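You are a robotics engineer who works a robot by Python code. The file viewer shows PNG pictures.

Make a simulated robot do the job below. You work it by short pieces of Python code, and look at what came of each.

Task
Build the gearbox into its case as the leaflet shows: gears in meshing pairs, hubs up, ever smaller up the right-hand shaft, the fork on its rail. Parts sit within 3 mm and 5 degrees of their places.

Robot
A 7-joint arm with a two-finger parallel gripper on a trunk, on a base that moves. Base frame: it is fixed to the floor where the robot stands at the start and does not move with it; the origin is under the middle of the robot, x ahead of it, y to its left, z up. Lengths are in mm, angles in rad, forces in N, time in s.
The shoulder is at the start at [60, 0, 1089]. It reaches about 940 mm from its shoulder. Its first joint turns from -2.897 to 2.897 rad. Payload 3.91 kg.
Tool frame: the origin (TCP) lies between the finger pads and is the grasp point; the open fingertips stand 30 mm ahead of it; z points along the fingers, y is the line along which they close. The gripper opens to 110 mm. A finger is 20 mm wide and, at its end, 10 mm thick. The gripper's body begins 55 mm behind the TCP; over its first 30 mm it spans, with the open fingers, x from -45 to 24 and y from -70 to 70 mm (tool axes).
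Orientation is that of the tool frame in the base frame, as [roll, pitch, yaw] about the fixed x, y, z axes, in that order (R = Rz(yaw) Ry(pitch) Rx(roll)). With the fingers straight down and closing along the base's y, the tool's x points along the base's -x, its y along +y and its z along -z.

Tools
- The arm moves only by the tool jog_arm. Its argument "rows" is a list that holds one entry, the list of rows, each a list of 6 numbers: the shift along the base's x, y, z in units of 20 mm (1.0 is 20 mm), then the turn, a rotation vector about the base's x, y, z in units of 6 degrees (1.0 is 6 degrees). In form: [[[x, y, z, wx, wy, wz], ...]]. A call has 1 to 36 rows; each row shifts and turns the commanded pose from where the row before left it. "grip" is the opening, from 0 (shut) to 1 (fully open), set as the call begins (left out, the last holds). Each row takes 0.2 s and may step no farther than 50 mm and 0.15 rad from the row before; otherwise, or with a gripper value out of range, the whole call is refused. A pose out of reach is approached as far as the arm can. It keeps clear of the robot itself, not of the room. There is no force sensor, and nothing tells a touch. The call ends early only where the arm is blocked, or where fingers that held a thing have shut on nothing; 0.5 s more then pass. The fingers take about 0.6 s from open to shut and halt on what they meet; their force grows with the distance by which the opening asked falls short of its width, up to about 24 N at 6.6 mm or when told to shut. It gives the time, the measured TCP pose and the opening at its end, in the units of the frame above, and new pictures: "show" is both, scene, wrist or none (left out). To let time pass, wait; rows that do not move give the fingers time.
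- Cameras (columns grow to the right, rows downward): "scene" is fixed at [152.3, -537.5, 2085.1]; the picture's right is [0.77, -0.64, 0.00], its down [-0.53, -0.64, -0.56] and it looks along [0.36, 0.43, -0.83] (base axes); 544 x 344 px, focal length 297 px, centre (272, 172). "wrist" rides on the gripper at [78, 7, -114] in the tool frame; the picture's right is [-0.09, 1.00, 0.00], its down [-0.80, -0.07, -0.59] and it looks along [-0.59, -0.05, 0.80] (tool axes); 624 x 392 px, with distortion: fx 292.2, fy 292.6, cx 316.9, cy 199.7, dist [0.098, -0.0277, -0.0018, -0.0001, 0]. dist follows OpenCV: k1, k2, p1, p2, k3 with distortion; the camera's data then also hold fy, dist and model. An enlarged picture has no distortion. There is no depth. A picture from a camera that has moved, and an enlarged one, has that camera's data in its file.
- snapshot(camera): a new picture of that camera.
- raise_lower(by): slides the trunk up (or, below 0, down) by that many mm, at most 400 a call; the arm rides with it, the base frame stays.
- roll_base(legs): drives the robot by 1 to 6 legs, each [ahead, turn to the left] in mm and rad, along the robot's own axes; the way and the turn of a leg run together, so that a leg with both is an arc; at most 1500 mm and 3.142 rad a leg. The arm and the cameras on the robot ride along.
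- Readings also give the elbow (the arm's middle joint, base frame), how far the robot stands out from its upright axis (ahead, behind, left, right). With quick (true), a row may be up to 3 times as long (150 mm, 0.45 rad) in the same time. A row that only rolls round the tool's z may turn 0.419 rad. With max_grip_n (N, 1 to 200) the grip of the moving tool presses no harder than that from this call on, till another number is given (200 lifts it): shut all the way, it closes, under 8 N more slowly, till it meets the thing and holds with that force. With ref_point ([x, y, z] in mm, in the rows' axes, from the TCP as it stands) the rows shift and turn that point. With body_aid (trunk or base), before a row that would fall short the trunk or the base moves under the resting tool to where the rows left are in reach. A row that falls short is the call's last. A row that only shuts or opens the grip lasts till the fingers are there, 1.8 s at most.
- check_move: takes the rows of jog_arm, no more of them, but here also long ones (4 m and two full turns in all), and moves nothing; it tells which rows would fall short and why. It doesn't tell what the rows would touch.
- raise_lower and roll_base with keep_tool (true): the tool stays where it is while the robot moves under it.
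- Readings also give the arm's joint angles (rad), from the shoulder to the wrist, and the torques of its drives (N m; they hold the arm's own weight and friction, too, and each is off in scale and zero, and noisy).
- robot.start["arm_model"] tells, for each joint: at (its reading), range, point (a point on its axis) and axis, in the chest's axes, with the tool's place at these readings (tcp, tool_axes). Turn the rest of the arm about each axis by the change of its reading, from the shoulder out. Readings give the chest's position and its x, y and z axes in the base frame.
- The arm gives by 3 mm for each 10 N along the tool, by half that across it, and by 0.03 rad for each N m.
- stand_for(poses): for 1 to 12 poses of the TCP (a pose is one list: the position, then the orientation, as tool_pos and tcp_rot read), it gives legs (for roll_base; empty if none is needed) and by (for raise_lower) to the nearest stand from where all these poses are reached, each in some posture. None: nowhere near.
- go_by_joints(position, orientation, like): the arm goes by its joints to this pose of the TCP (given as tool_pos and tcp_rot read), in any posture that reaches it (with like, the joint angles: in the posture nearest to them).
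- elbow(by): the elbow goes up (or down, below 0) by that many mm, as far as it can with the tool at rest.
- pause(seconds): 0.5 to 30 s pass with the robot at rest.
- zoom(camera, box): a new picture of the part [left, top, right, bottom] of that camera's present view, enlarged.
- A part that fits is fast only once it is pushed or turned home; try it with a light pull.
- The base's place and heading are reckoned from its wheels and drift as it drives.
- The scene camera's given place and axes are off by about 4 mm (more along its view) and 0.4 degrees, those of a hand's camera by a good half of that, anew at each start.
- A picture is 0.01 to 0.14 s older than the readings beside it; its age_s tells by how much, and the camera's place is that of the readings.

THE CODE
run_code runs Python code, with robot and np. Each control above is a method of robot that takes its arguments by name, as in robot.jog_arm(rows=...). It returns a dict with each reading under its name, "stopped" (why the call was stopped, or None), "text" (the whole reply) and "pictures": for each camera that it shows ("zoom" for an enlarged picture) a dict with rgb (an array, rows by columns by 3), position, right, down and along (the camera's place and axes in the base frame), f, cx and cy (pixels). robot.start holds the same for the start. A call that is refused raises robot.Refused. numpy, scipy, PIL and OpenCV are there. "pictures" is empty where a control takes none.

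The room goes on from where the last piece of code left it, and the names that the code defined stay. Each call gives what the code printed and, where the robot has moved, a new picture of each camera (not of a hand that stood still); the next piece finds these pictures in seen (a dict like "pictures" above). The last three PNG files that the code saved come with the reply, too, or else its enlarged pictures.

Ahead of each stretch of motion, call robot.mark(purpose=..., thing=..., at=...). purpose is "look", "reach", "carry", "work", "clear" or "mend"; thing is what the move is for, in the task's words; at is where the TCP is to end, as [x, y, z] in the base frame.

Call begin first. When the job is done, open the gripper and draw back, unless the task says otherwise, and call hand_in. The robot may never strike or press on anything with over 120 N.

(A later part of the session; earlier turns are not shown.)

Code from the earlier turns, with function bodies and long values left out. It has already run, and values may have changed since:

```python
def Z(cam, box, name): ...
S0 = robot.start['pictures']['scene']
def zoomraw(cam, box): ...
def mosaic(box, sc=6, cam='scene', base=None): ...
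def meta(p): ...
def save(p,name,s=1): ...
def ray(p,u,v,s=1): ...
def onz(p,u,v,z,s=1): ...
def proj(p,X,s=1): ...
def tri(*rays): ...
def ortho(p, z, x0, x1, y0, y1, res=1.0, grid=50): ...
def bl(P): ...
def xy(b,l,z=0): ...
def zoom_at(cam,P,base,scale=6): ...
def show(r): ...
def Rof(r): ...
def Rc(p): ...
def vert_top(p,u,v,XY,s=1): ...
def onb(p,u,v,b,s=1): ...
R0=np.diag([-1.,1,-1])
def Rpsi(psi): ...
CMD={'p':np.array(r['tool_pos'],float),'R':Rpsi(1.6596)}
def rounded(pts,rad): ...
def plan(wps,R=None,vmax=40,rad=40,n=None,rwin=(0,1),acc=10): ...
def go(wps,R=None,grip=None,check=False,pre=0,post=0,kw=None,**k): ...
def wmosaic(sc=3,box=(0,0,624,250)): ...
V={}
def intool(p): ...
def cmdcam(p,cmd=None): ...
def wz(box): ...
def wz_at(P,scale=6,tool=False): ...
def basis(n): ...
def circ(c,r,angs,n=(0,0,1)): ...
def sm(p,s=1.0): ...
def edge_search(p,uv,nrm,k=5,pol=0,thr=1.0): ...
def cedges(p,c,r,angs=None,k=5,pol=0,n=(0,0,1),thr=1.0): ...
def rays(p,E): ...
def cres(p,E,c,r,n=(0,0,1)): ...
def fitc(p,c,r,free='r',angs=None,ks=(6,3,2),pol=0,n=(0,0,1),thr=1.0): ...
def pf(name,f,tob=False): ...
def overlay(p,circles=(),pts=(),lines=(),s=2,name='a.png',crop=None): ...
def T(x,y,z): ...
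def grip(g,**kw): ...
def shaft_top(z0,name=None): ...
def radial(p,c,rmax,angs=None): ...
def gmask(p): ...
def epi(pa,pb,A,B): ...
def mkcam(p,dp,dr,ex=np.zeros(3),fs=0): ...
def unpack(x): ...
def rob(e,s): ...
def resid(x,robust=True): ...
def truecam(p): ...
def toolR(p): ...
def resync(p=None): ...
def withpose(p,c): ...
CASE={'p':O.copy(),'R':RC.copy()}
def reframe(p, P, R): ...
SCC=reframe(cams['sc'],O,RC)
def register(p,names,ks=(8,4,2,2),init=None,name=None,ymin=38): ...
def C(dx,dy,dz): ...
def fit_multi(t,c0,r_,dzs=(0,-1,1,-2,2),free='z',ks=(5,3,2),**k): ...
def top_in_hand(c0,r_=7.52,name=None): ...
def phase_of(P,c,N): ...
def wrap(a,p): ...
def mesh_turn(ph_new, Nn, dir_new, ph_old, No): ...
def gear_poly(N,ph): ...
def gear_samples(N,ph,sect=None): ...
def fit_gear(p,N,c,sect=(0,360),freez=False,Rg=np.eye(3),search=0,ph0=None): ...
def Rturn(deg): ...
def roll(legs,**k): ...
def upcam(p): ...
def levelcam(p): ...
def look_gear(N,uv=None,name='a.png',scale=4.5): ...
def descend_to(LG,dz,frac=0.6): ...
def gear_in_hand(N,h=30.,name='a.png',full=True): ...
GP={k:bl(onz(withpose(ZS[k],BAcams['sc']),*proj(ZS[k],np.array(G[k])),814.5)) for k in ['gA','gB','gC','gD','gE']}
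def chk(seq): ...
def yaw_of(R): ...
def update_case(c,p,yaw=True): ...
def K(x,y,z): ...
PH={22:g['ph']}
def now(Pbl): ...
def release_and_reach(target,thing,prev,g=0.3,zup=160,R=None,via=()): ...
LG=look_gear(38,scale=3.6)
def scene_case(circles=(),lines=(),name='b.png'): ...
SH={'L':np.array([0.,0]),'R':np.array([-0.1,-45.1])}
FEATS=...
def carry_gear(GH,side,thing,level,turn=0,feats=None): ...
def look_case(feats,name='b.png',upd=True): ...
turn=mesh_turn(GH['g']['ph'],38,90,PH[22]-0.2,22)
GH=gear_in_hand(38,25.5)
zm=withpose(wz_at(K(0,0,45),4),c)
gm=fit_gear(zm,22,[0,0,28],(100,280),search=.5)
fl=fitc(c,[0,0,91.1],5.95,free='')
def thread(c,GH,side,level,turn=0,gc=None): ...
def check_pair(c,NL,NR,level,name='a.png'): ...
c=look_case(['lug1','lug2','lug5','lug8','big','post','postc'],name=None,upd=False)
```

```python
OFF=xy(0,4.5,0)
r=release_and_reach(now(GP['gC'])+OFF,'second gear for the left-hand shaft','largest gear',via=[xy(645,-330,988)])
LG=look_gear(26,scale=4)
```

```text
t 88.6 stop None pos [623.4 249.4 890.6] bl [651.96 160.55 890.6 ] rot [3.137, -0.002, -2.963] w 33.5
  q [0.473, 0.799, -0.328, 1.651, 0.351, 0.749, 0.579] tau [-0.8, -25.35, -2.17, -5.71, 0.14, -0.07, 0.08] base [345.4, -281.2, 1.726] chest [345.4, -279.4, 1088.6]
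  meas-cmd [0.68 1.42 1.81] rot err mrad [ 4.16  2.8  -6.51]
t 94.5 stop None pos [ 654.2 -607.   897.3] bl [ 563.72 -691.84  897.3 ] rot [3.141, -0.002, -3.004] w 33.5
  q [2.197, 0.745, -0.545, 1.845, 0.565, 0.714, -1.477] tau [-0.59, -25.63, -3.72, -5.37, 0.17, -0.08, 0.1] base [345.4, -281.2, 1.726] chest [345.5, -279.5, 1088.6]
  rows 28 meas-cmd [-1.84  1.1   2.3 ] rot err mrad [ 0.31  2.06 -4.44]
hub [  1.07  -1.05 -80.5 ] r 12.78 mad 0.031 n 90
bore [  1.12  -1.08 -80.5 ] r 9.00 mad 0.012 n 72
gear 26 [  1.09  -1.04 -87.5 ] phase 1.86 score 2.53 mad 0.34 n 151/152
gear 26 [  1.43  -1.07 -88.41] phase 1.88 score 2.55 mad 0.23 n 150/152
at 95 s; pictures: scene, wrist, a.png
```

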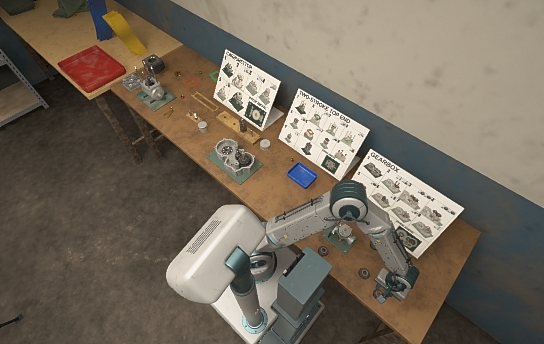

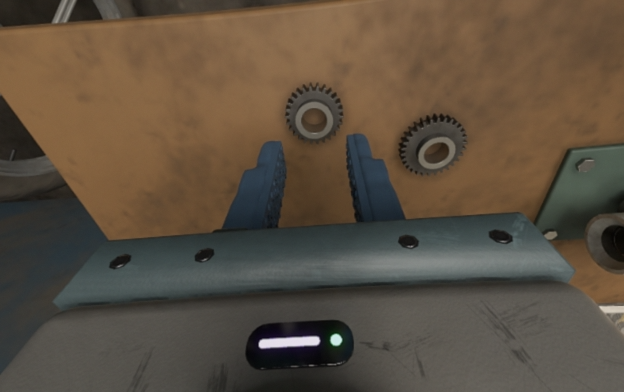

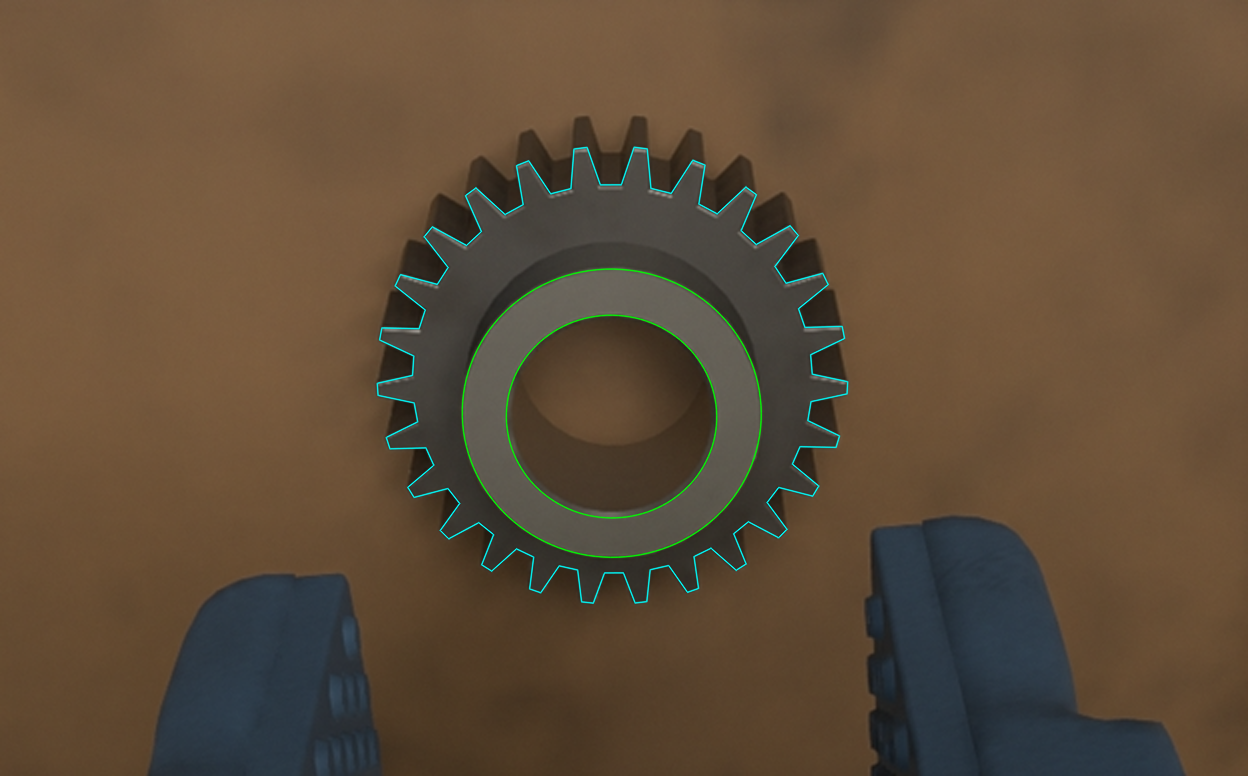

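```python
def pick_gear(LG,N):
    LG['hub']['c']=LG['g2']['c']+[0.2,0,7]
    r=descend_to(LG,-LG['g2']['c'][2]-32.2)
    r=grip(0); assert 24<r['width']<26.5
    GH=gear_in_hand(N,25.5); assert abs(GH['hub']['c'][2]+25.8)<1.6 and abs(GH['hub']['c'][0])<3
    return GH
scene_case([([0,0,35],13),([0,-45,35],13),([0,-45,28],29.8)],name='c.png')
GH=pick_gear(LG,26)
def carry_gear(GH,side,thing,level,turn=0,feats=None,via=()):
    s=SH[side]; p=CMD['p'].copy(); top=K(0,0,162)[2]
    robot.mark(purpose='carry',thing=thing,at=K(s[0],s[1],43.5+17*level).tolist())
    R=Rpsi(CASE['a']+np.radians(turn))
    r=go([[p[0],p[1],top]]+list(via)+[K(s[0]+.5,s[1]+.2,162),K(s[0]+.5,s[1]+.2,143)],R,grip=0,vmax=42,acc=7,rad=[90]+[80]*len(via)+[17],rwin=(0.15,.85))
    if r['stopped']: resync(); return None
    return look_case(feats or FEATS[side])
c=carry_gear(GH,'L','second gear for the left-hand shaft',2,via=[xy(645,-330,992)])
GH=gear_in_hand(26,25.5)
```

```text
t 96.0 stop None pos [ 656.7 -606.8  841.4] bl [ 566.22 -691.99  841.4 ] rot [3.141, -0.002, -3.004] w 33.5
  q [2.25, 0.848, -0.469, 1.834, 0.627, 0.614, -1.52] tau [-0.49, -26.53, -3.78, -4.48, 0.22, -0.05, 0.12] base [345.4, -281.2, 1.726] chest [345.6, -279.3, 1088.6]
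  rows 6 meas-cmd [-1.06  1.88  2.61] rot err mrad [ 0.75  3.18 -4.44]
t 96.6 stop None pos [ 656.7 -606.8  841.5] bl [ 566.22 -691.99  841.5 ] rot [3.141, -0.002, -3.004] w 24.8
  q [2.248, 0.848, -0.469, 1.834, 0.627, 0.614, -1.52] tau [-0.53, -26.46, -3.73, -4.51, 0.14, -0.11, 0.11] base [345.4, -281.2, 1.726] chest [345.5, -279.4, 1088.6]
  meas-cmd [-1.06  1.88  2.71] rot err mrad [ 0.75  3.18 -4.44]
hub [ -0.39  -0.22 -27.09] r 13.00 mad 0.026 n 84
bore near side [ -0.61  -0.09 -27.09] r 8.80 mad 0.050 n 41
gear 26 [ -0.42  -0.2  -34.09] phase 2.09 score 2.78 mad 0.24 n 74/75
t 103.4 stop None pos [617.1 295.4 971.7] bl [652.1  206.98 971.7 ] rot [3.141, -0.002, -3.004] w 25.2
  q [0.422, 0.747, -0.36, 1.47, 0.295, 0.977, 0.726] tau [-0.86, -29.17, -2.66, -7.72, 0.14, 0.07, 0.09] base [345.4, -281.2, 1.726] chest [345.5, -279.2, 1088.6]
  rows 31 meas-cmd [ 0.82  2.65 -0.89] rot err mrad [ 0.31  2.06 -4.44]
reg [-0.7  -2.08 -0.91  0.19  0.69  0.36] {'lug0': (72, 0.06), 'lug1': (72, 0.11), 'lug2': (72, 0.06), 'lug4': (72, 0.09), 'lug5': (72, 0.05), 'big': (72, 0.16), 'post': (72, 0.16), 'postc': (72, 0.17)}
  TCP in case [  0.38  -0.37 142.24] tilt/yaw mrad [ 2.17  1.9  -2.98]
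case now [650.54 204.84 830.35] 0.1420351887724563
hub [ -0.61  -0.23 -26.55] r 13.00 mad 0.030 n 84
bore near side [ -0.77  -0.   -26.55] r 8.80 mad 0.043 n 35
gear 26 [ -0.63  -0.21 -33.55] phase 2.14 score 2.24 mad 0.35 n 70/75
at 103 s; pictures: scene, wrist, c.png, b.png, a.png
```

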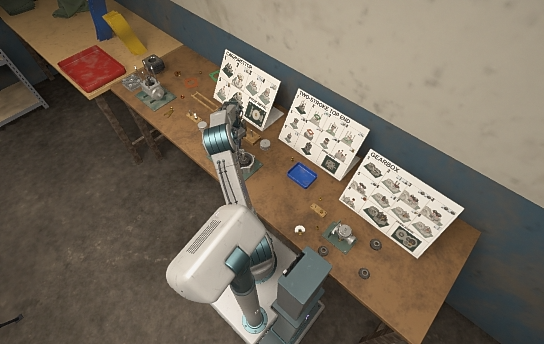

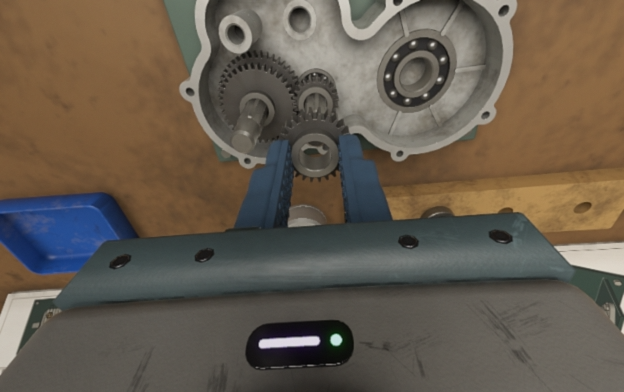

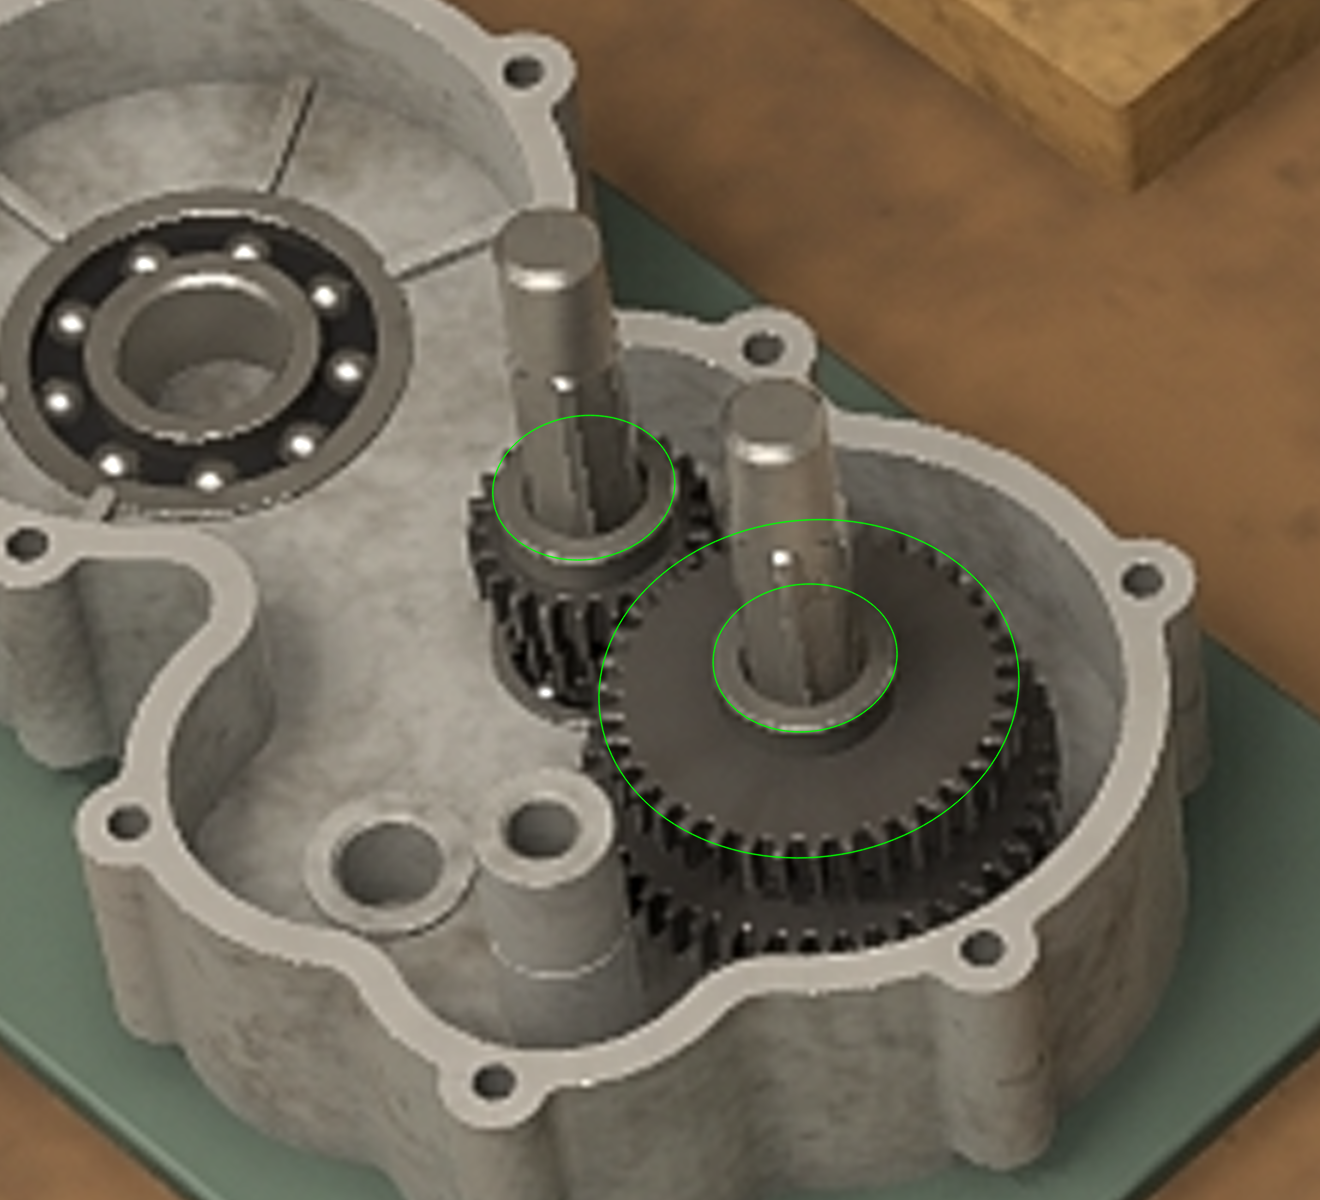

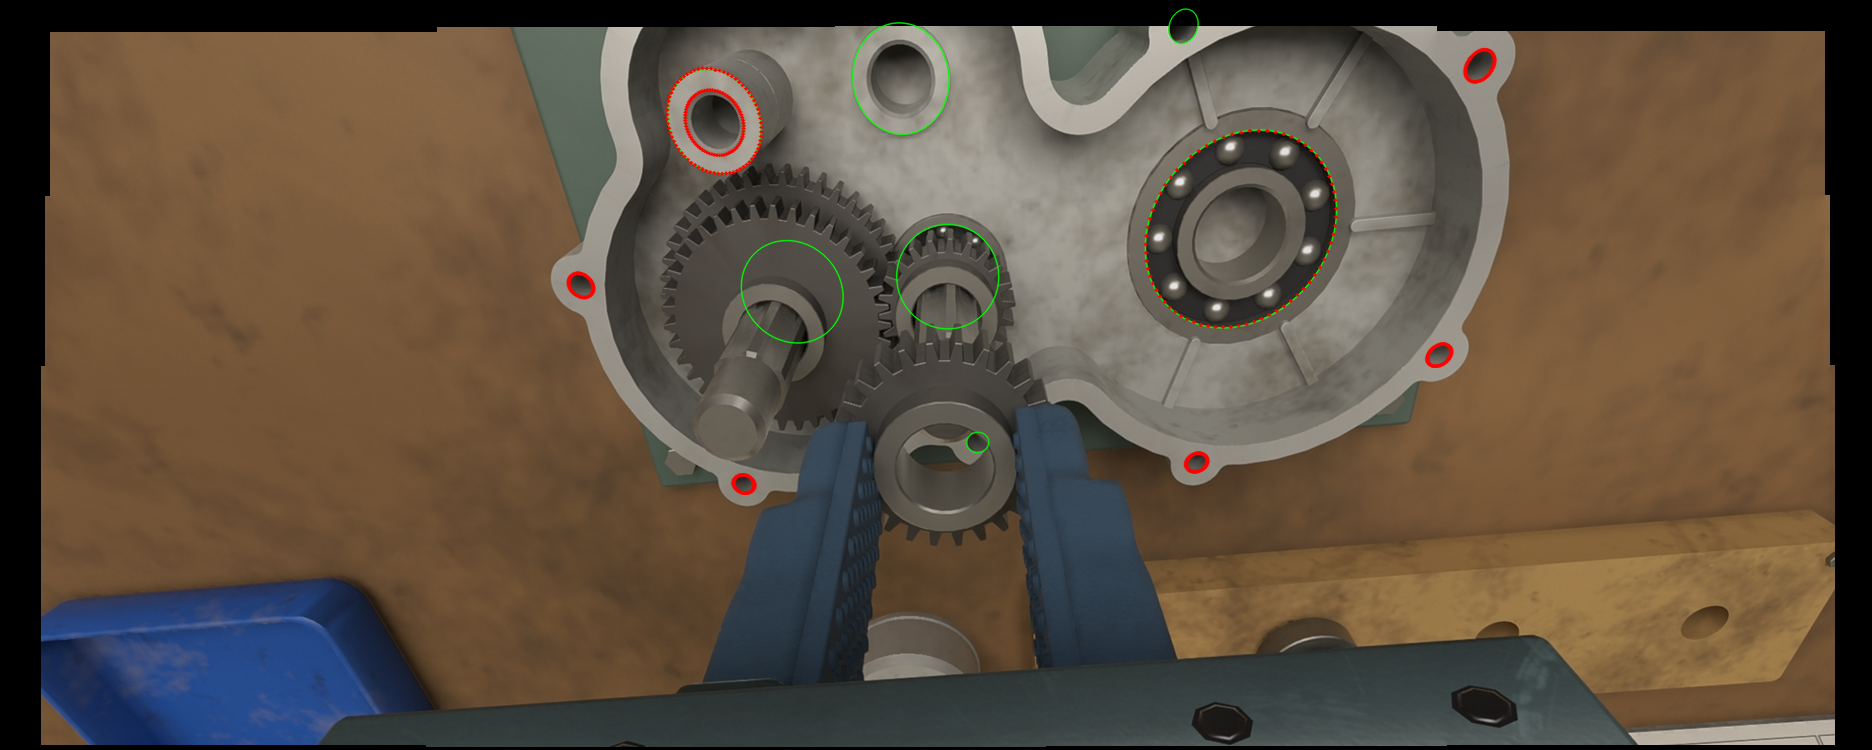

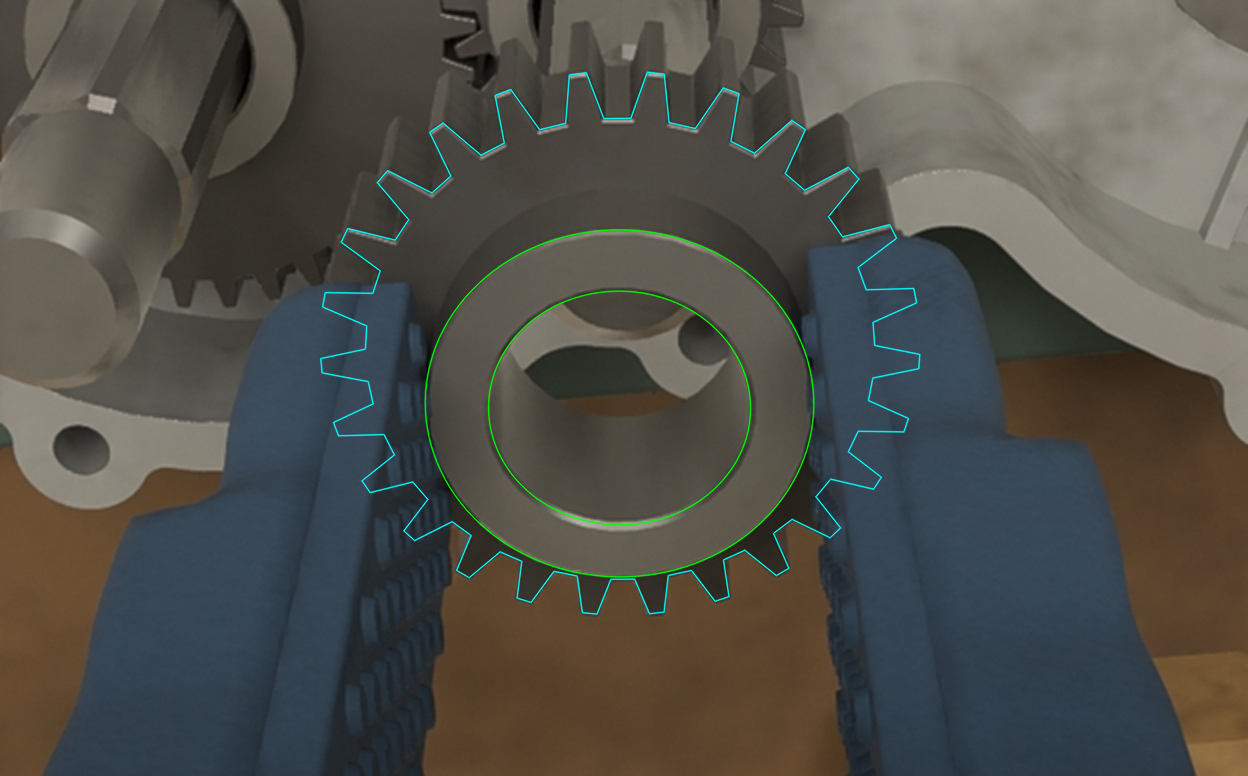

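```python
r=thread(c,GH,'L',2.04)
c=look_case(['lug0','lug1','lug2','lug5','lug8','big','post','postc'],name=None,upd=False)
check_pair(c,26,0,2)
```

```text
shift [0.45 0.52]
t 105.8 stop None pos [617.4 294.6 909.3] bl [652.28 206.15 909.3 ] rot [3.141, -0.002, -3.004] w 25.2
  q [0.44, 0.841, -0.33, 1.496, 0.328, 0.86, 0.703] tau [-0.23, -29.54, -2.64, -7.02, 0.18, -0.09, 0.11] base [345.4, -281.2, 1.726] chest [345.5, -279.2, 1088.6]
  rows 11 meas-cmd [0.75 1.27 2.07] rot err mrad [ 0.31  2.06 -4.44]
reg [-0.38 -2.29  0.19  0.37 -0.62 -0.82] {'lug0': (72, 0.06), 'lug1': (72, 0.09), 'lug2': (72, 0.07), 'lug5': (72, 0.05), 'lug8': (48, 0.11), 'big': (72, 0.27), 'post': (71, 0.31), 'postc': (61, 0.11)}
  TCP in case [ 0.87  0.05 78.91] tilt/yaw mrad [ 1.06  2.69 -3.27]
gear 26 [ 0.23 -0.16 45.  ] phase 1.92 score 2.39 mad 0.20 n 73/75
at 106 s; pictures: scene, wrist, a.png
```

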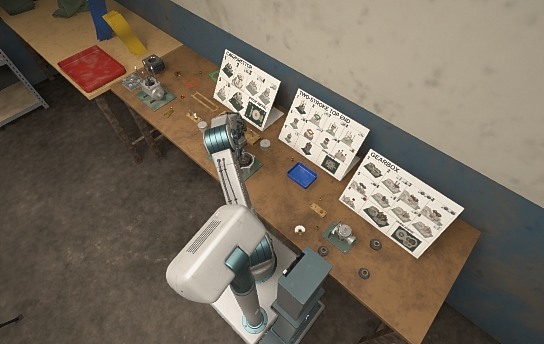

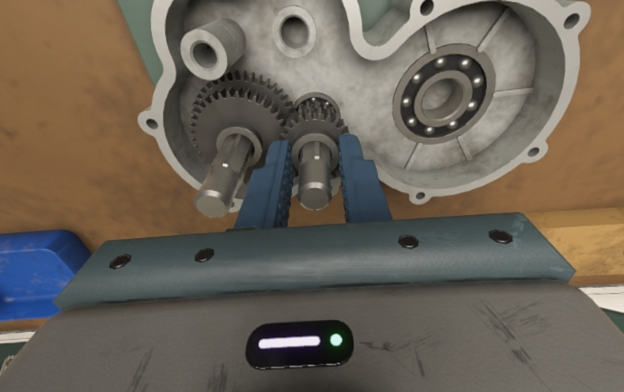

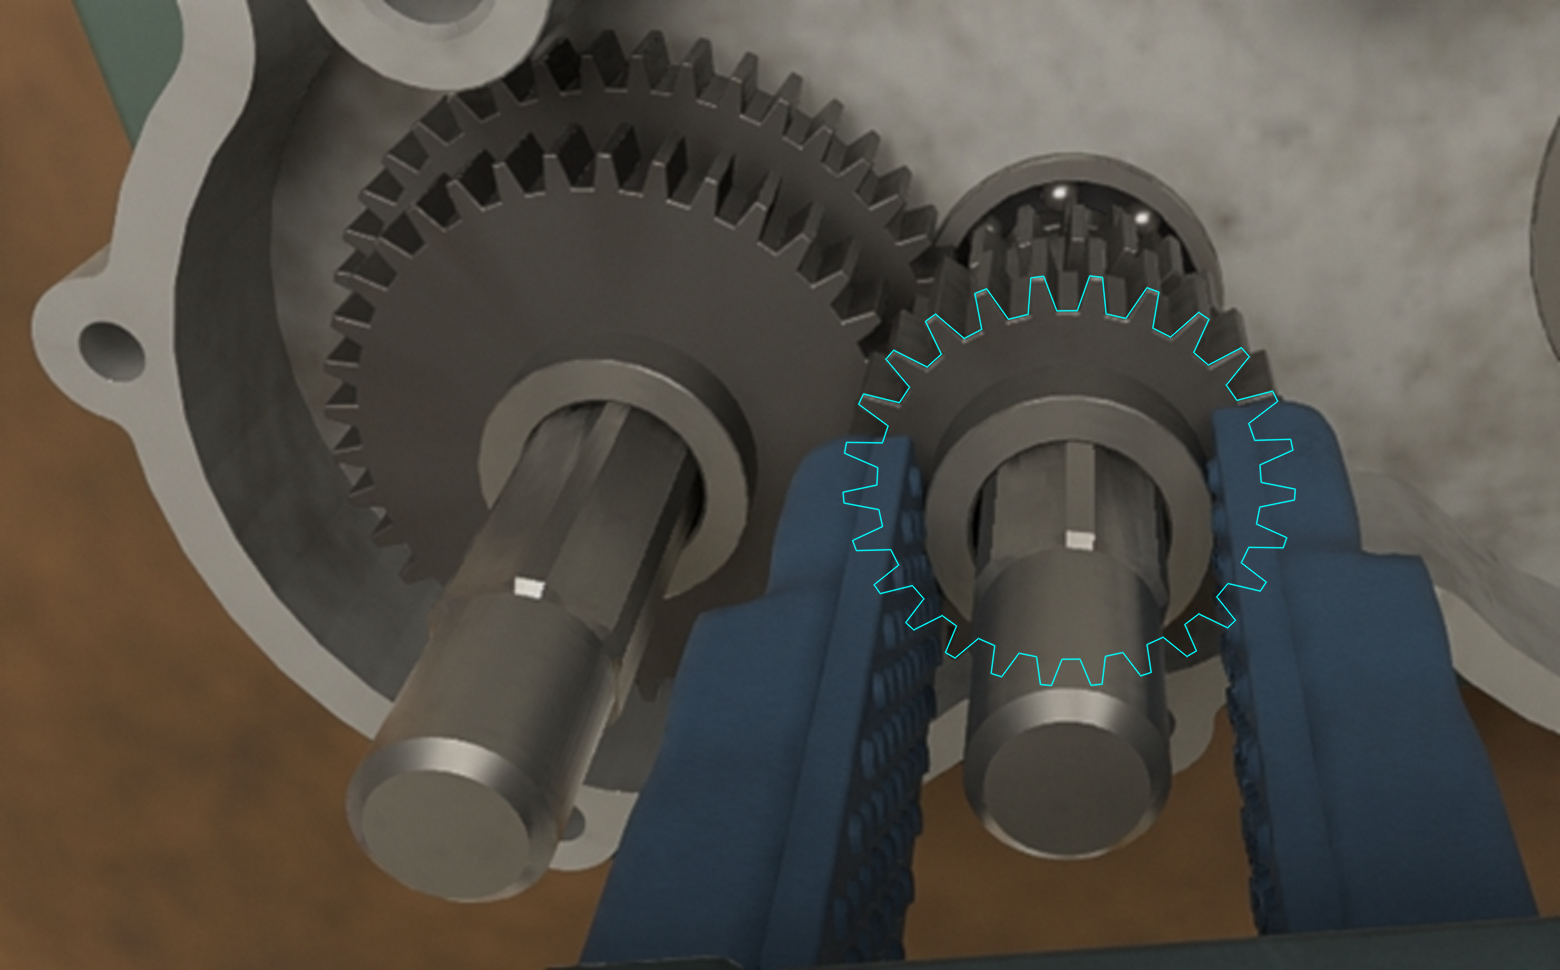

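```python
r=release_and_reach(now(GP['gD'])+OFF,'second gear for the right-hand shaft','second gear for the left-hand shaft')
LG=look_gear(34,scale=3.6)
scene_case([([0,0,52],13),([0,-45,35],13),([0,0,45],20.8)],name='c.png')
```

```text
t 106.4 stop None pos [617.5 294.7 909.1] bl [652.4  206.23 909.1 ] rot [3.141, -0.002, -3.004] w 33.0
  q [0.442, 0.841, -0.33, 1.494, 0.328, 0.86, 0.703] tau [-0.44, -28.88, -2.3, -6.82, 0.15, 0.13, 0.1] base [345.4, -281.2, 1.726] chest [345.5, -279.2, 1088.6]
  meas-cmd [0.85 1.37 1.87] rot err mrad [ 0.31  2.06 -4.44]
t 112.0 stop None pos [ 812.9 -462.7  896. ] bl [ 740.89 -570.94  896.  ] rot [3.141, -0.004, -3.004] w 33.0
  q [1.873, 0.787, -0.454, 1.71, 0.468, 0.757, -0.97] tau [-0.12, -27.45, -3.28, -5.72, 0.18, -0.03, 0.03] base [345.4, -281.2, 1.726] chest [345.7, -279.4, 1088.6]
  rows 26 meas-cmd [-2.31  2.32  1.  ] rot err mrad [ 0.03  4.04 -4.44]
hub [  1.03  -2.58 -80.5 ] r 12.89 mad 0.026 n 90
bore [  0.85  -2.53 -80.5 ] r 8.75 mad 0.043 n 76
gear 34 [  1.03  -2.61 -87.5 ] phase 8.85 score 2.44 mad 0.25 n 194/196
gear 34 [  1.01  -2.61 -87.43] phase 8.85 score 2.45 mad 0.25 n 194/196
at 112 s; pictures: scene, wrist, a.png, c.png
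```

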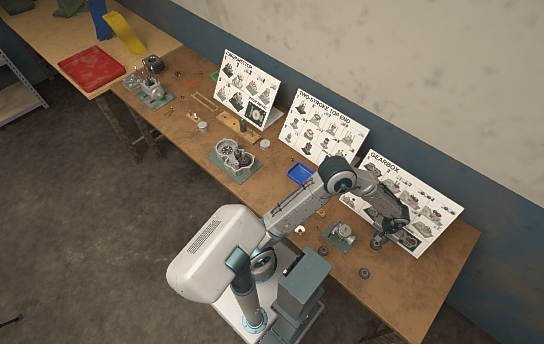

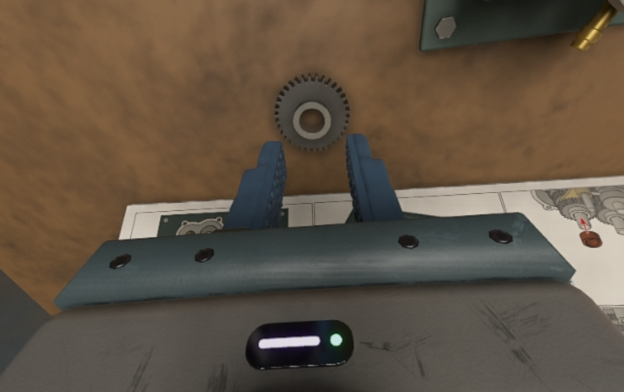

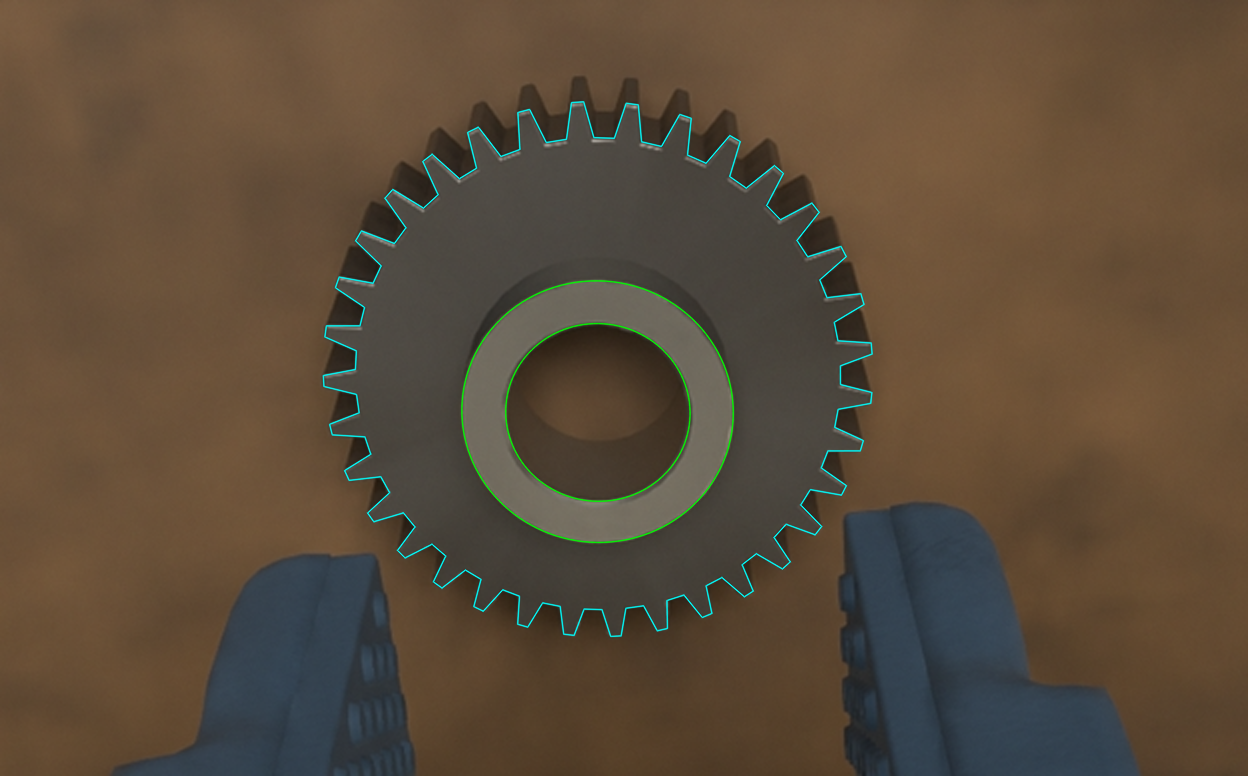

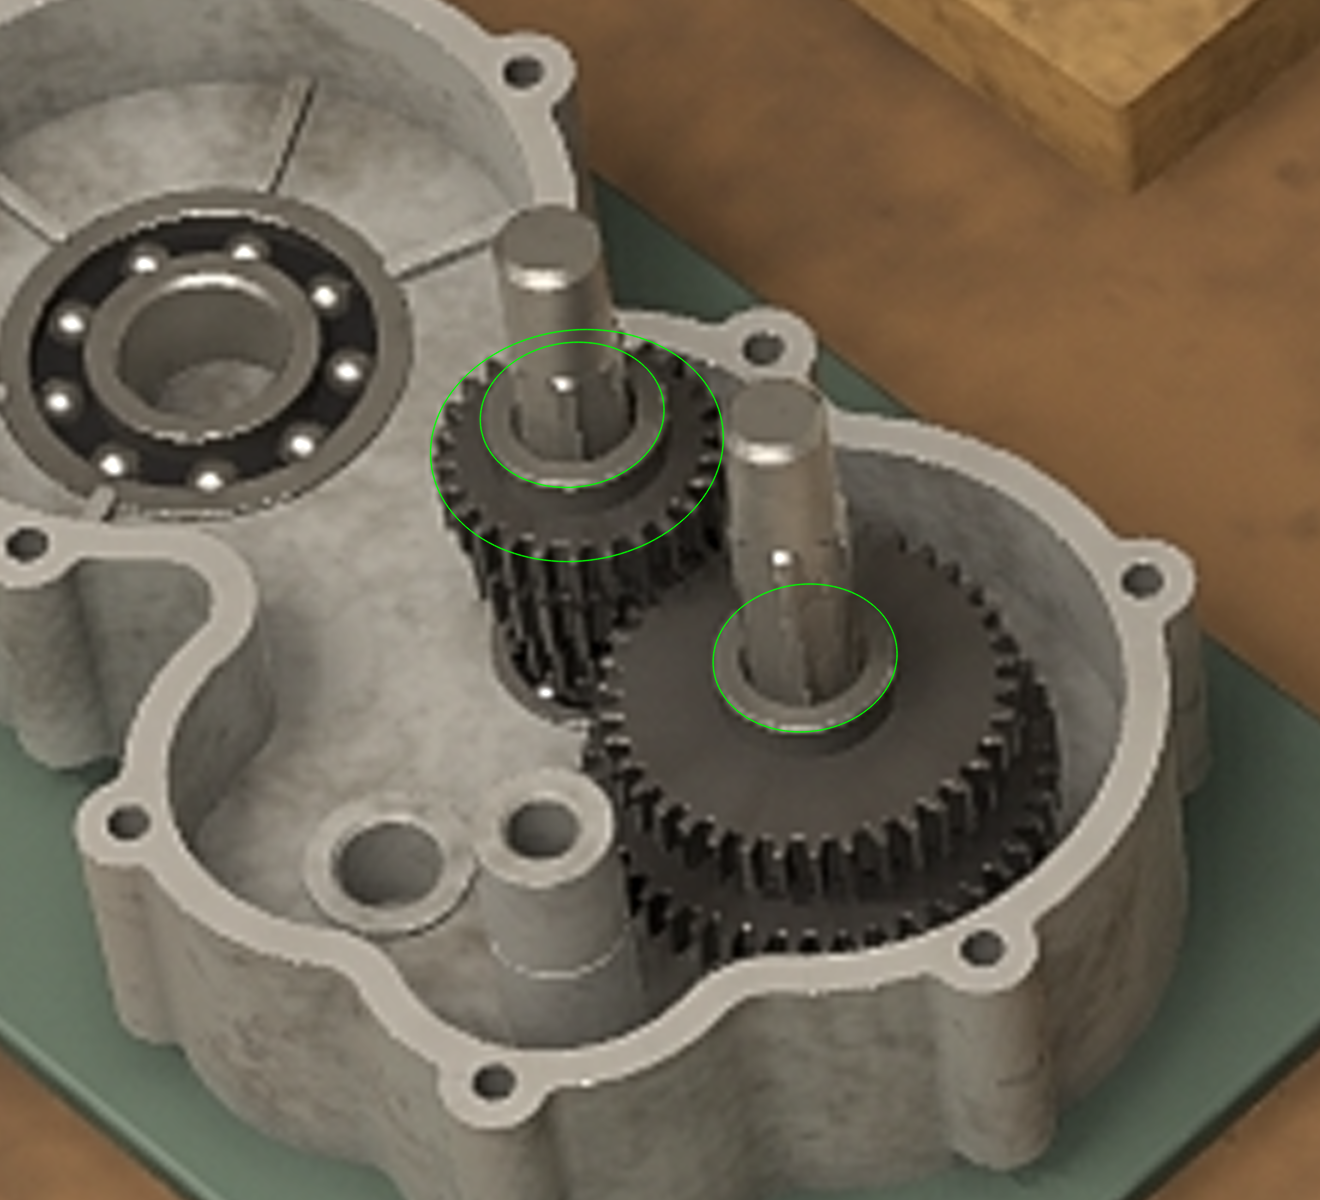

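```python
GH=pick_gear(LG,34)
turn=mesh_turn(GH['g']['ph'],34,90,PH[(26,False)],26); print('turn',turn)
c=carry_gear(GH,'R','second gear for the right-hand shaft',2,turn+0.2)
GH=gear_in_hand(34,25.5)
zm=withpose(wz_at(K(0,0,55),4),c); gm=fit_gear(zm,26,[0,0,45],(100,250),search=.5)
overlay(zm,[],[],[gm['line']],name='c.png')
tl=mesh_turn(GH['g']['ph']+np.degrees(yaw_of(c['R'])),34,90,gm['ph'],26); print('turn left',tl)
```

```text
t 113.5 stop None pos [ 816.4 -466.4  841.5] bl [ 743.85 -575.09  841.5 ] rot [3.141, -0.004, -3.004] w 33.0
  q [1.911, 0.888, -0.401, 1.693, 0.511, 0.67, -1.0] tau [-0.21, -27.54, -3.33, -5.57, 0.21, -0.06, 0.1] base [345.4, -281.2, 1.726] chest [345.7, -279.3, 1088.6]
  rows 6 meas-cmd [-0.33  0.78  1.73] rot err mrad [-0.09  6.12 -4.44]
t 114.1 stop None pos [ 815.9 -467.1  842.4] bl [ 743.25 -575.72  842.4 ] rot [-3.141, 0.003, -3.004] w 25.1
  q [1.916, 0.887, -0.398, 1.696, 0.515, 0.661, -1.007] tau [-0.69, -27.78, -3.55, -5.41, 0.11, 0.08, 0.13] base [345.4, -281.2, 1.726] chest [345.8, -279.3, 1088.6]
  meas-cmd [-0.83  0.08  2.63] rot err mrad [-0.28 -0.97 -4.44]
hub [ -0.86  -0.2  -27.5 ] r 13.00 mad 0.022 n 84
bore near side [ -1.05  -0.15 -27.5 ] r 8.80 mad 0.040 n 41
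gear 34 [ -0.95  -0.2  -34.5 ] phase 8.94 score 2.59 mad 0.24 n 98/99
Traceback (most recent call last):
  File "code57", line 2, in <module>
    GH=pick_gear(LG,34)
  File "code54", line 6, in pick_gear
    GH=gear_in_hand(N,25.5); assert abs(GH['hub']['c'][2]+25.8)<1.6 and abs(GH['hub']['c'][0])<3
                                    ^^^^^^^^^^^^^^^^^^^^^^^^^^^^^^^^^^^^^^^^^^^^^^^^^^^^^^^^^^^^
AssertionError
at 114 s; pictures: scene, wrist, a.png
```

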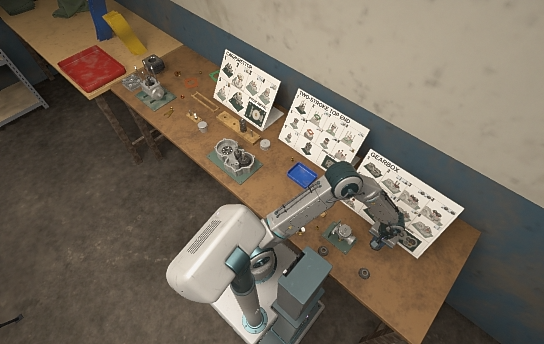

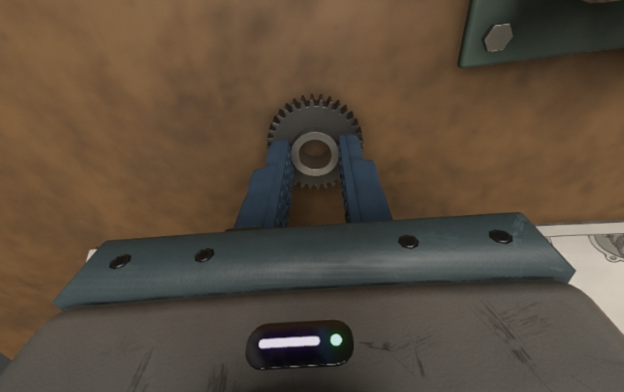

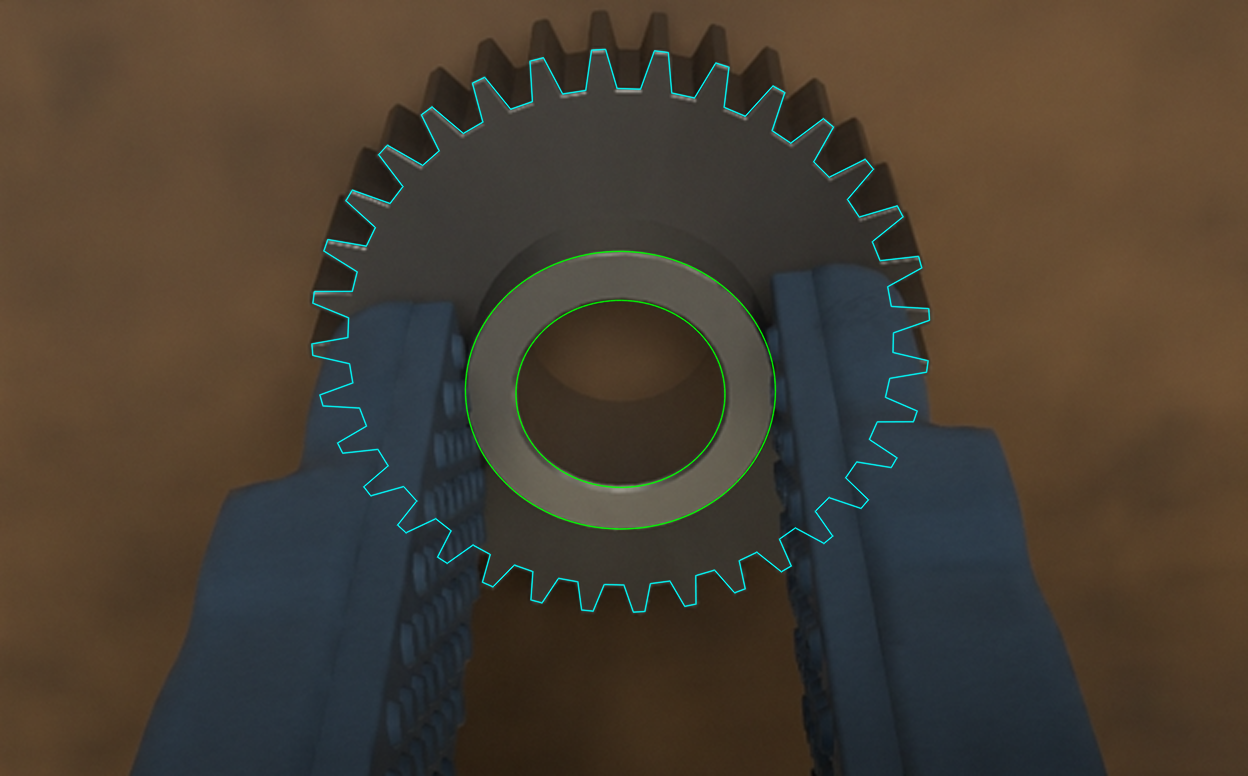

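```python
turn=mesh_turn(GH['g']['ph'],34,90,PH[(26,False)],26); print('turn',turn)
c=carry_gear(GH,'R','second gear for the right-hand shaft',2,turn+0.2)
GH=gear_in_hand(34,27)
zm=withpose(wz_at(K(0,0,55),4),c); gm=fit_gear(zm,26,[0,0,45],(100,250),search=.5)
overlay(zm,[],[],[gm['line']],name='c.png')
tl=mesh_turn(GH['g']['ph']+np.degrees(yaw_of(c['R'])),34,90,gm['ph'],26); print('turn left',tl)
```

```text
turn 1.6811923106183881
t 120.0 stop None pos [622.3 251.2 975.2] bl [651.12 162.49 975.2 ] rot [3.139, -0.001, -2.973] w 25.1
  q [0.452, 0.663, -0.356, 1.621, 0.278, 0.909, 0.646] tau [-0.43, -27.32, -2.34, -7.43, 0.15, 0.09, 0.11] base [345.4, -281.2, 1.726] chest [345.5, -279.2, 1088.6]
  rows 27 meas-cmd [-0.31  2.53  1.85] rot err mrad [ 2.38  1.43 -6.28]
reg [-0.27 -1.87  0.44  0.32  0.27  0.66] {'lug0': (72, 0.09), 'lug1': (72, 0.09), 'lug2': (72, 0.06), 'lug5': (72, 0.05), 'big': (72, 0.27), 'post': (72, 0.26), 'postc': (72, 0.17)}
  TCP in case [ -0.49 -44.32 144.37] tilt/yaw mrad [ 0.74  1.43 27.17]
case now [651.43 204.26 828.98] 0.1420351887724563
hub [ -0.98  -0.24 -27.2 ] r 13.00 mad 0.036 n 84
bore near side [ -1.19  -0.17 -27.2 ] r 8.80 mad 0.067 n 39
gear 34 [ -1.04  -0.24 -34.2 ] phase 8.93 score 2.19 mad 0.30 n 91/99
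gear 26 [ 0.06 -0.21 45.  ] phase 1.87 score 2.55 mad 0.22 n 85/87
turn left 3.970719226192668
at 120 s; pictures: scene, wrist, b.png, a.png, c.png
```

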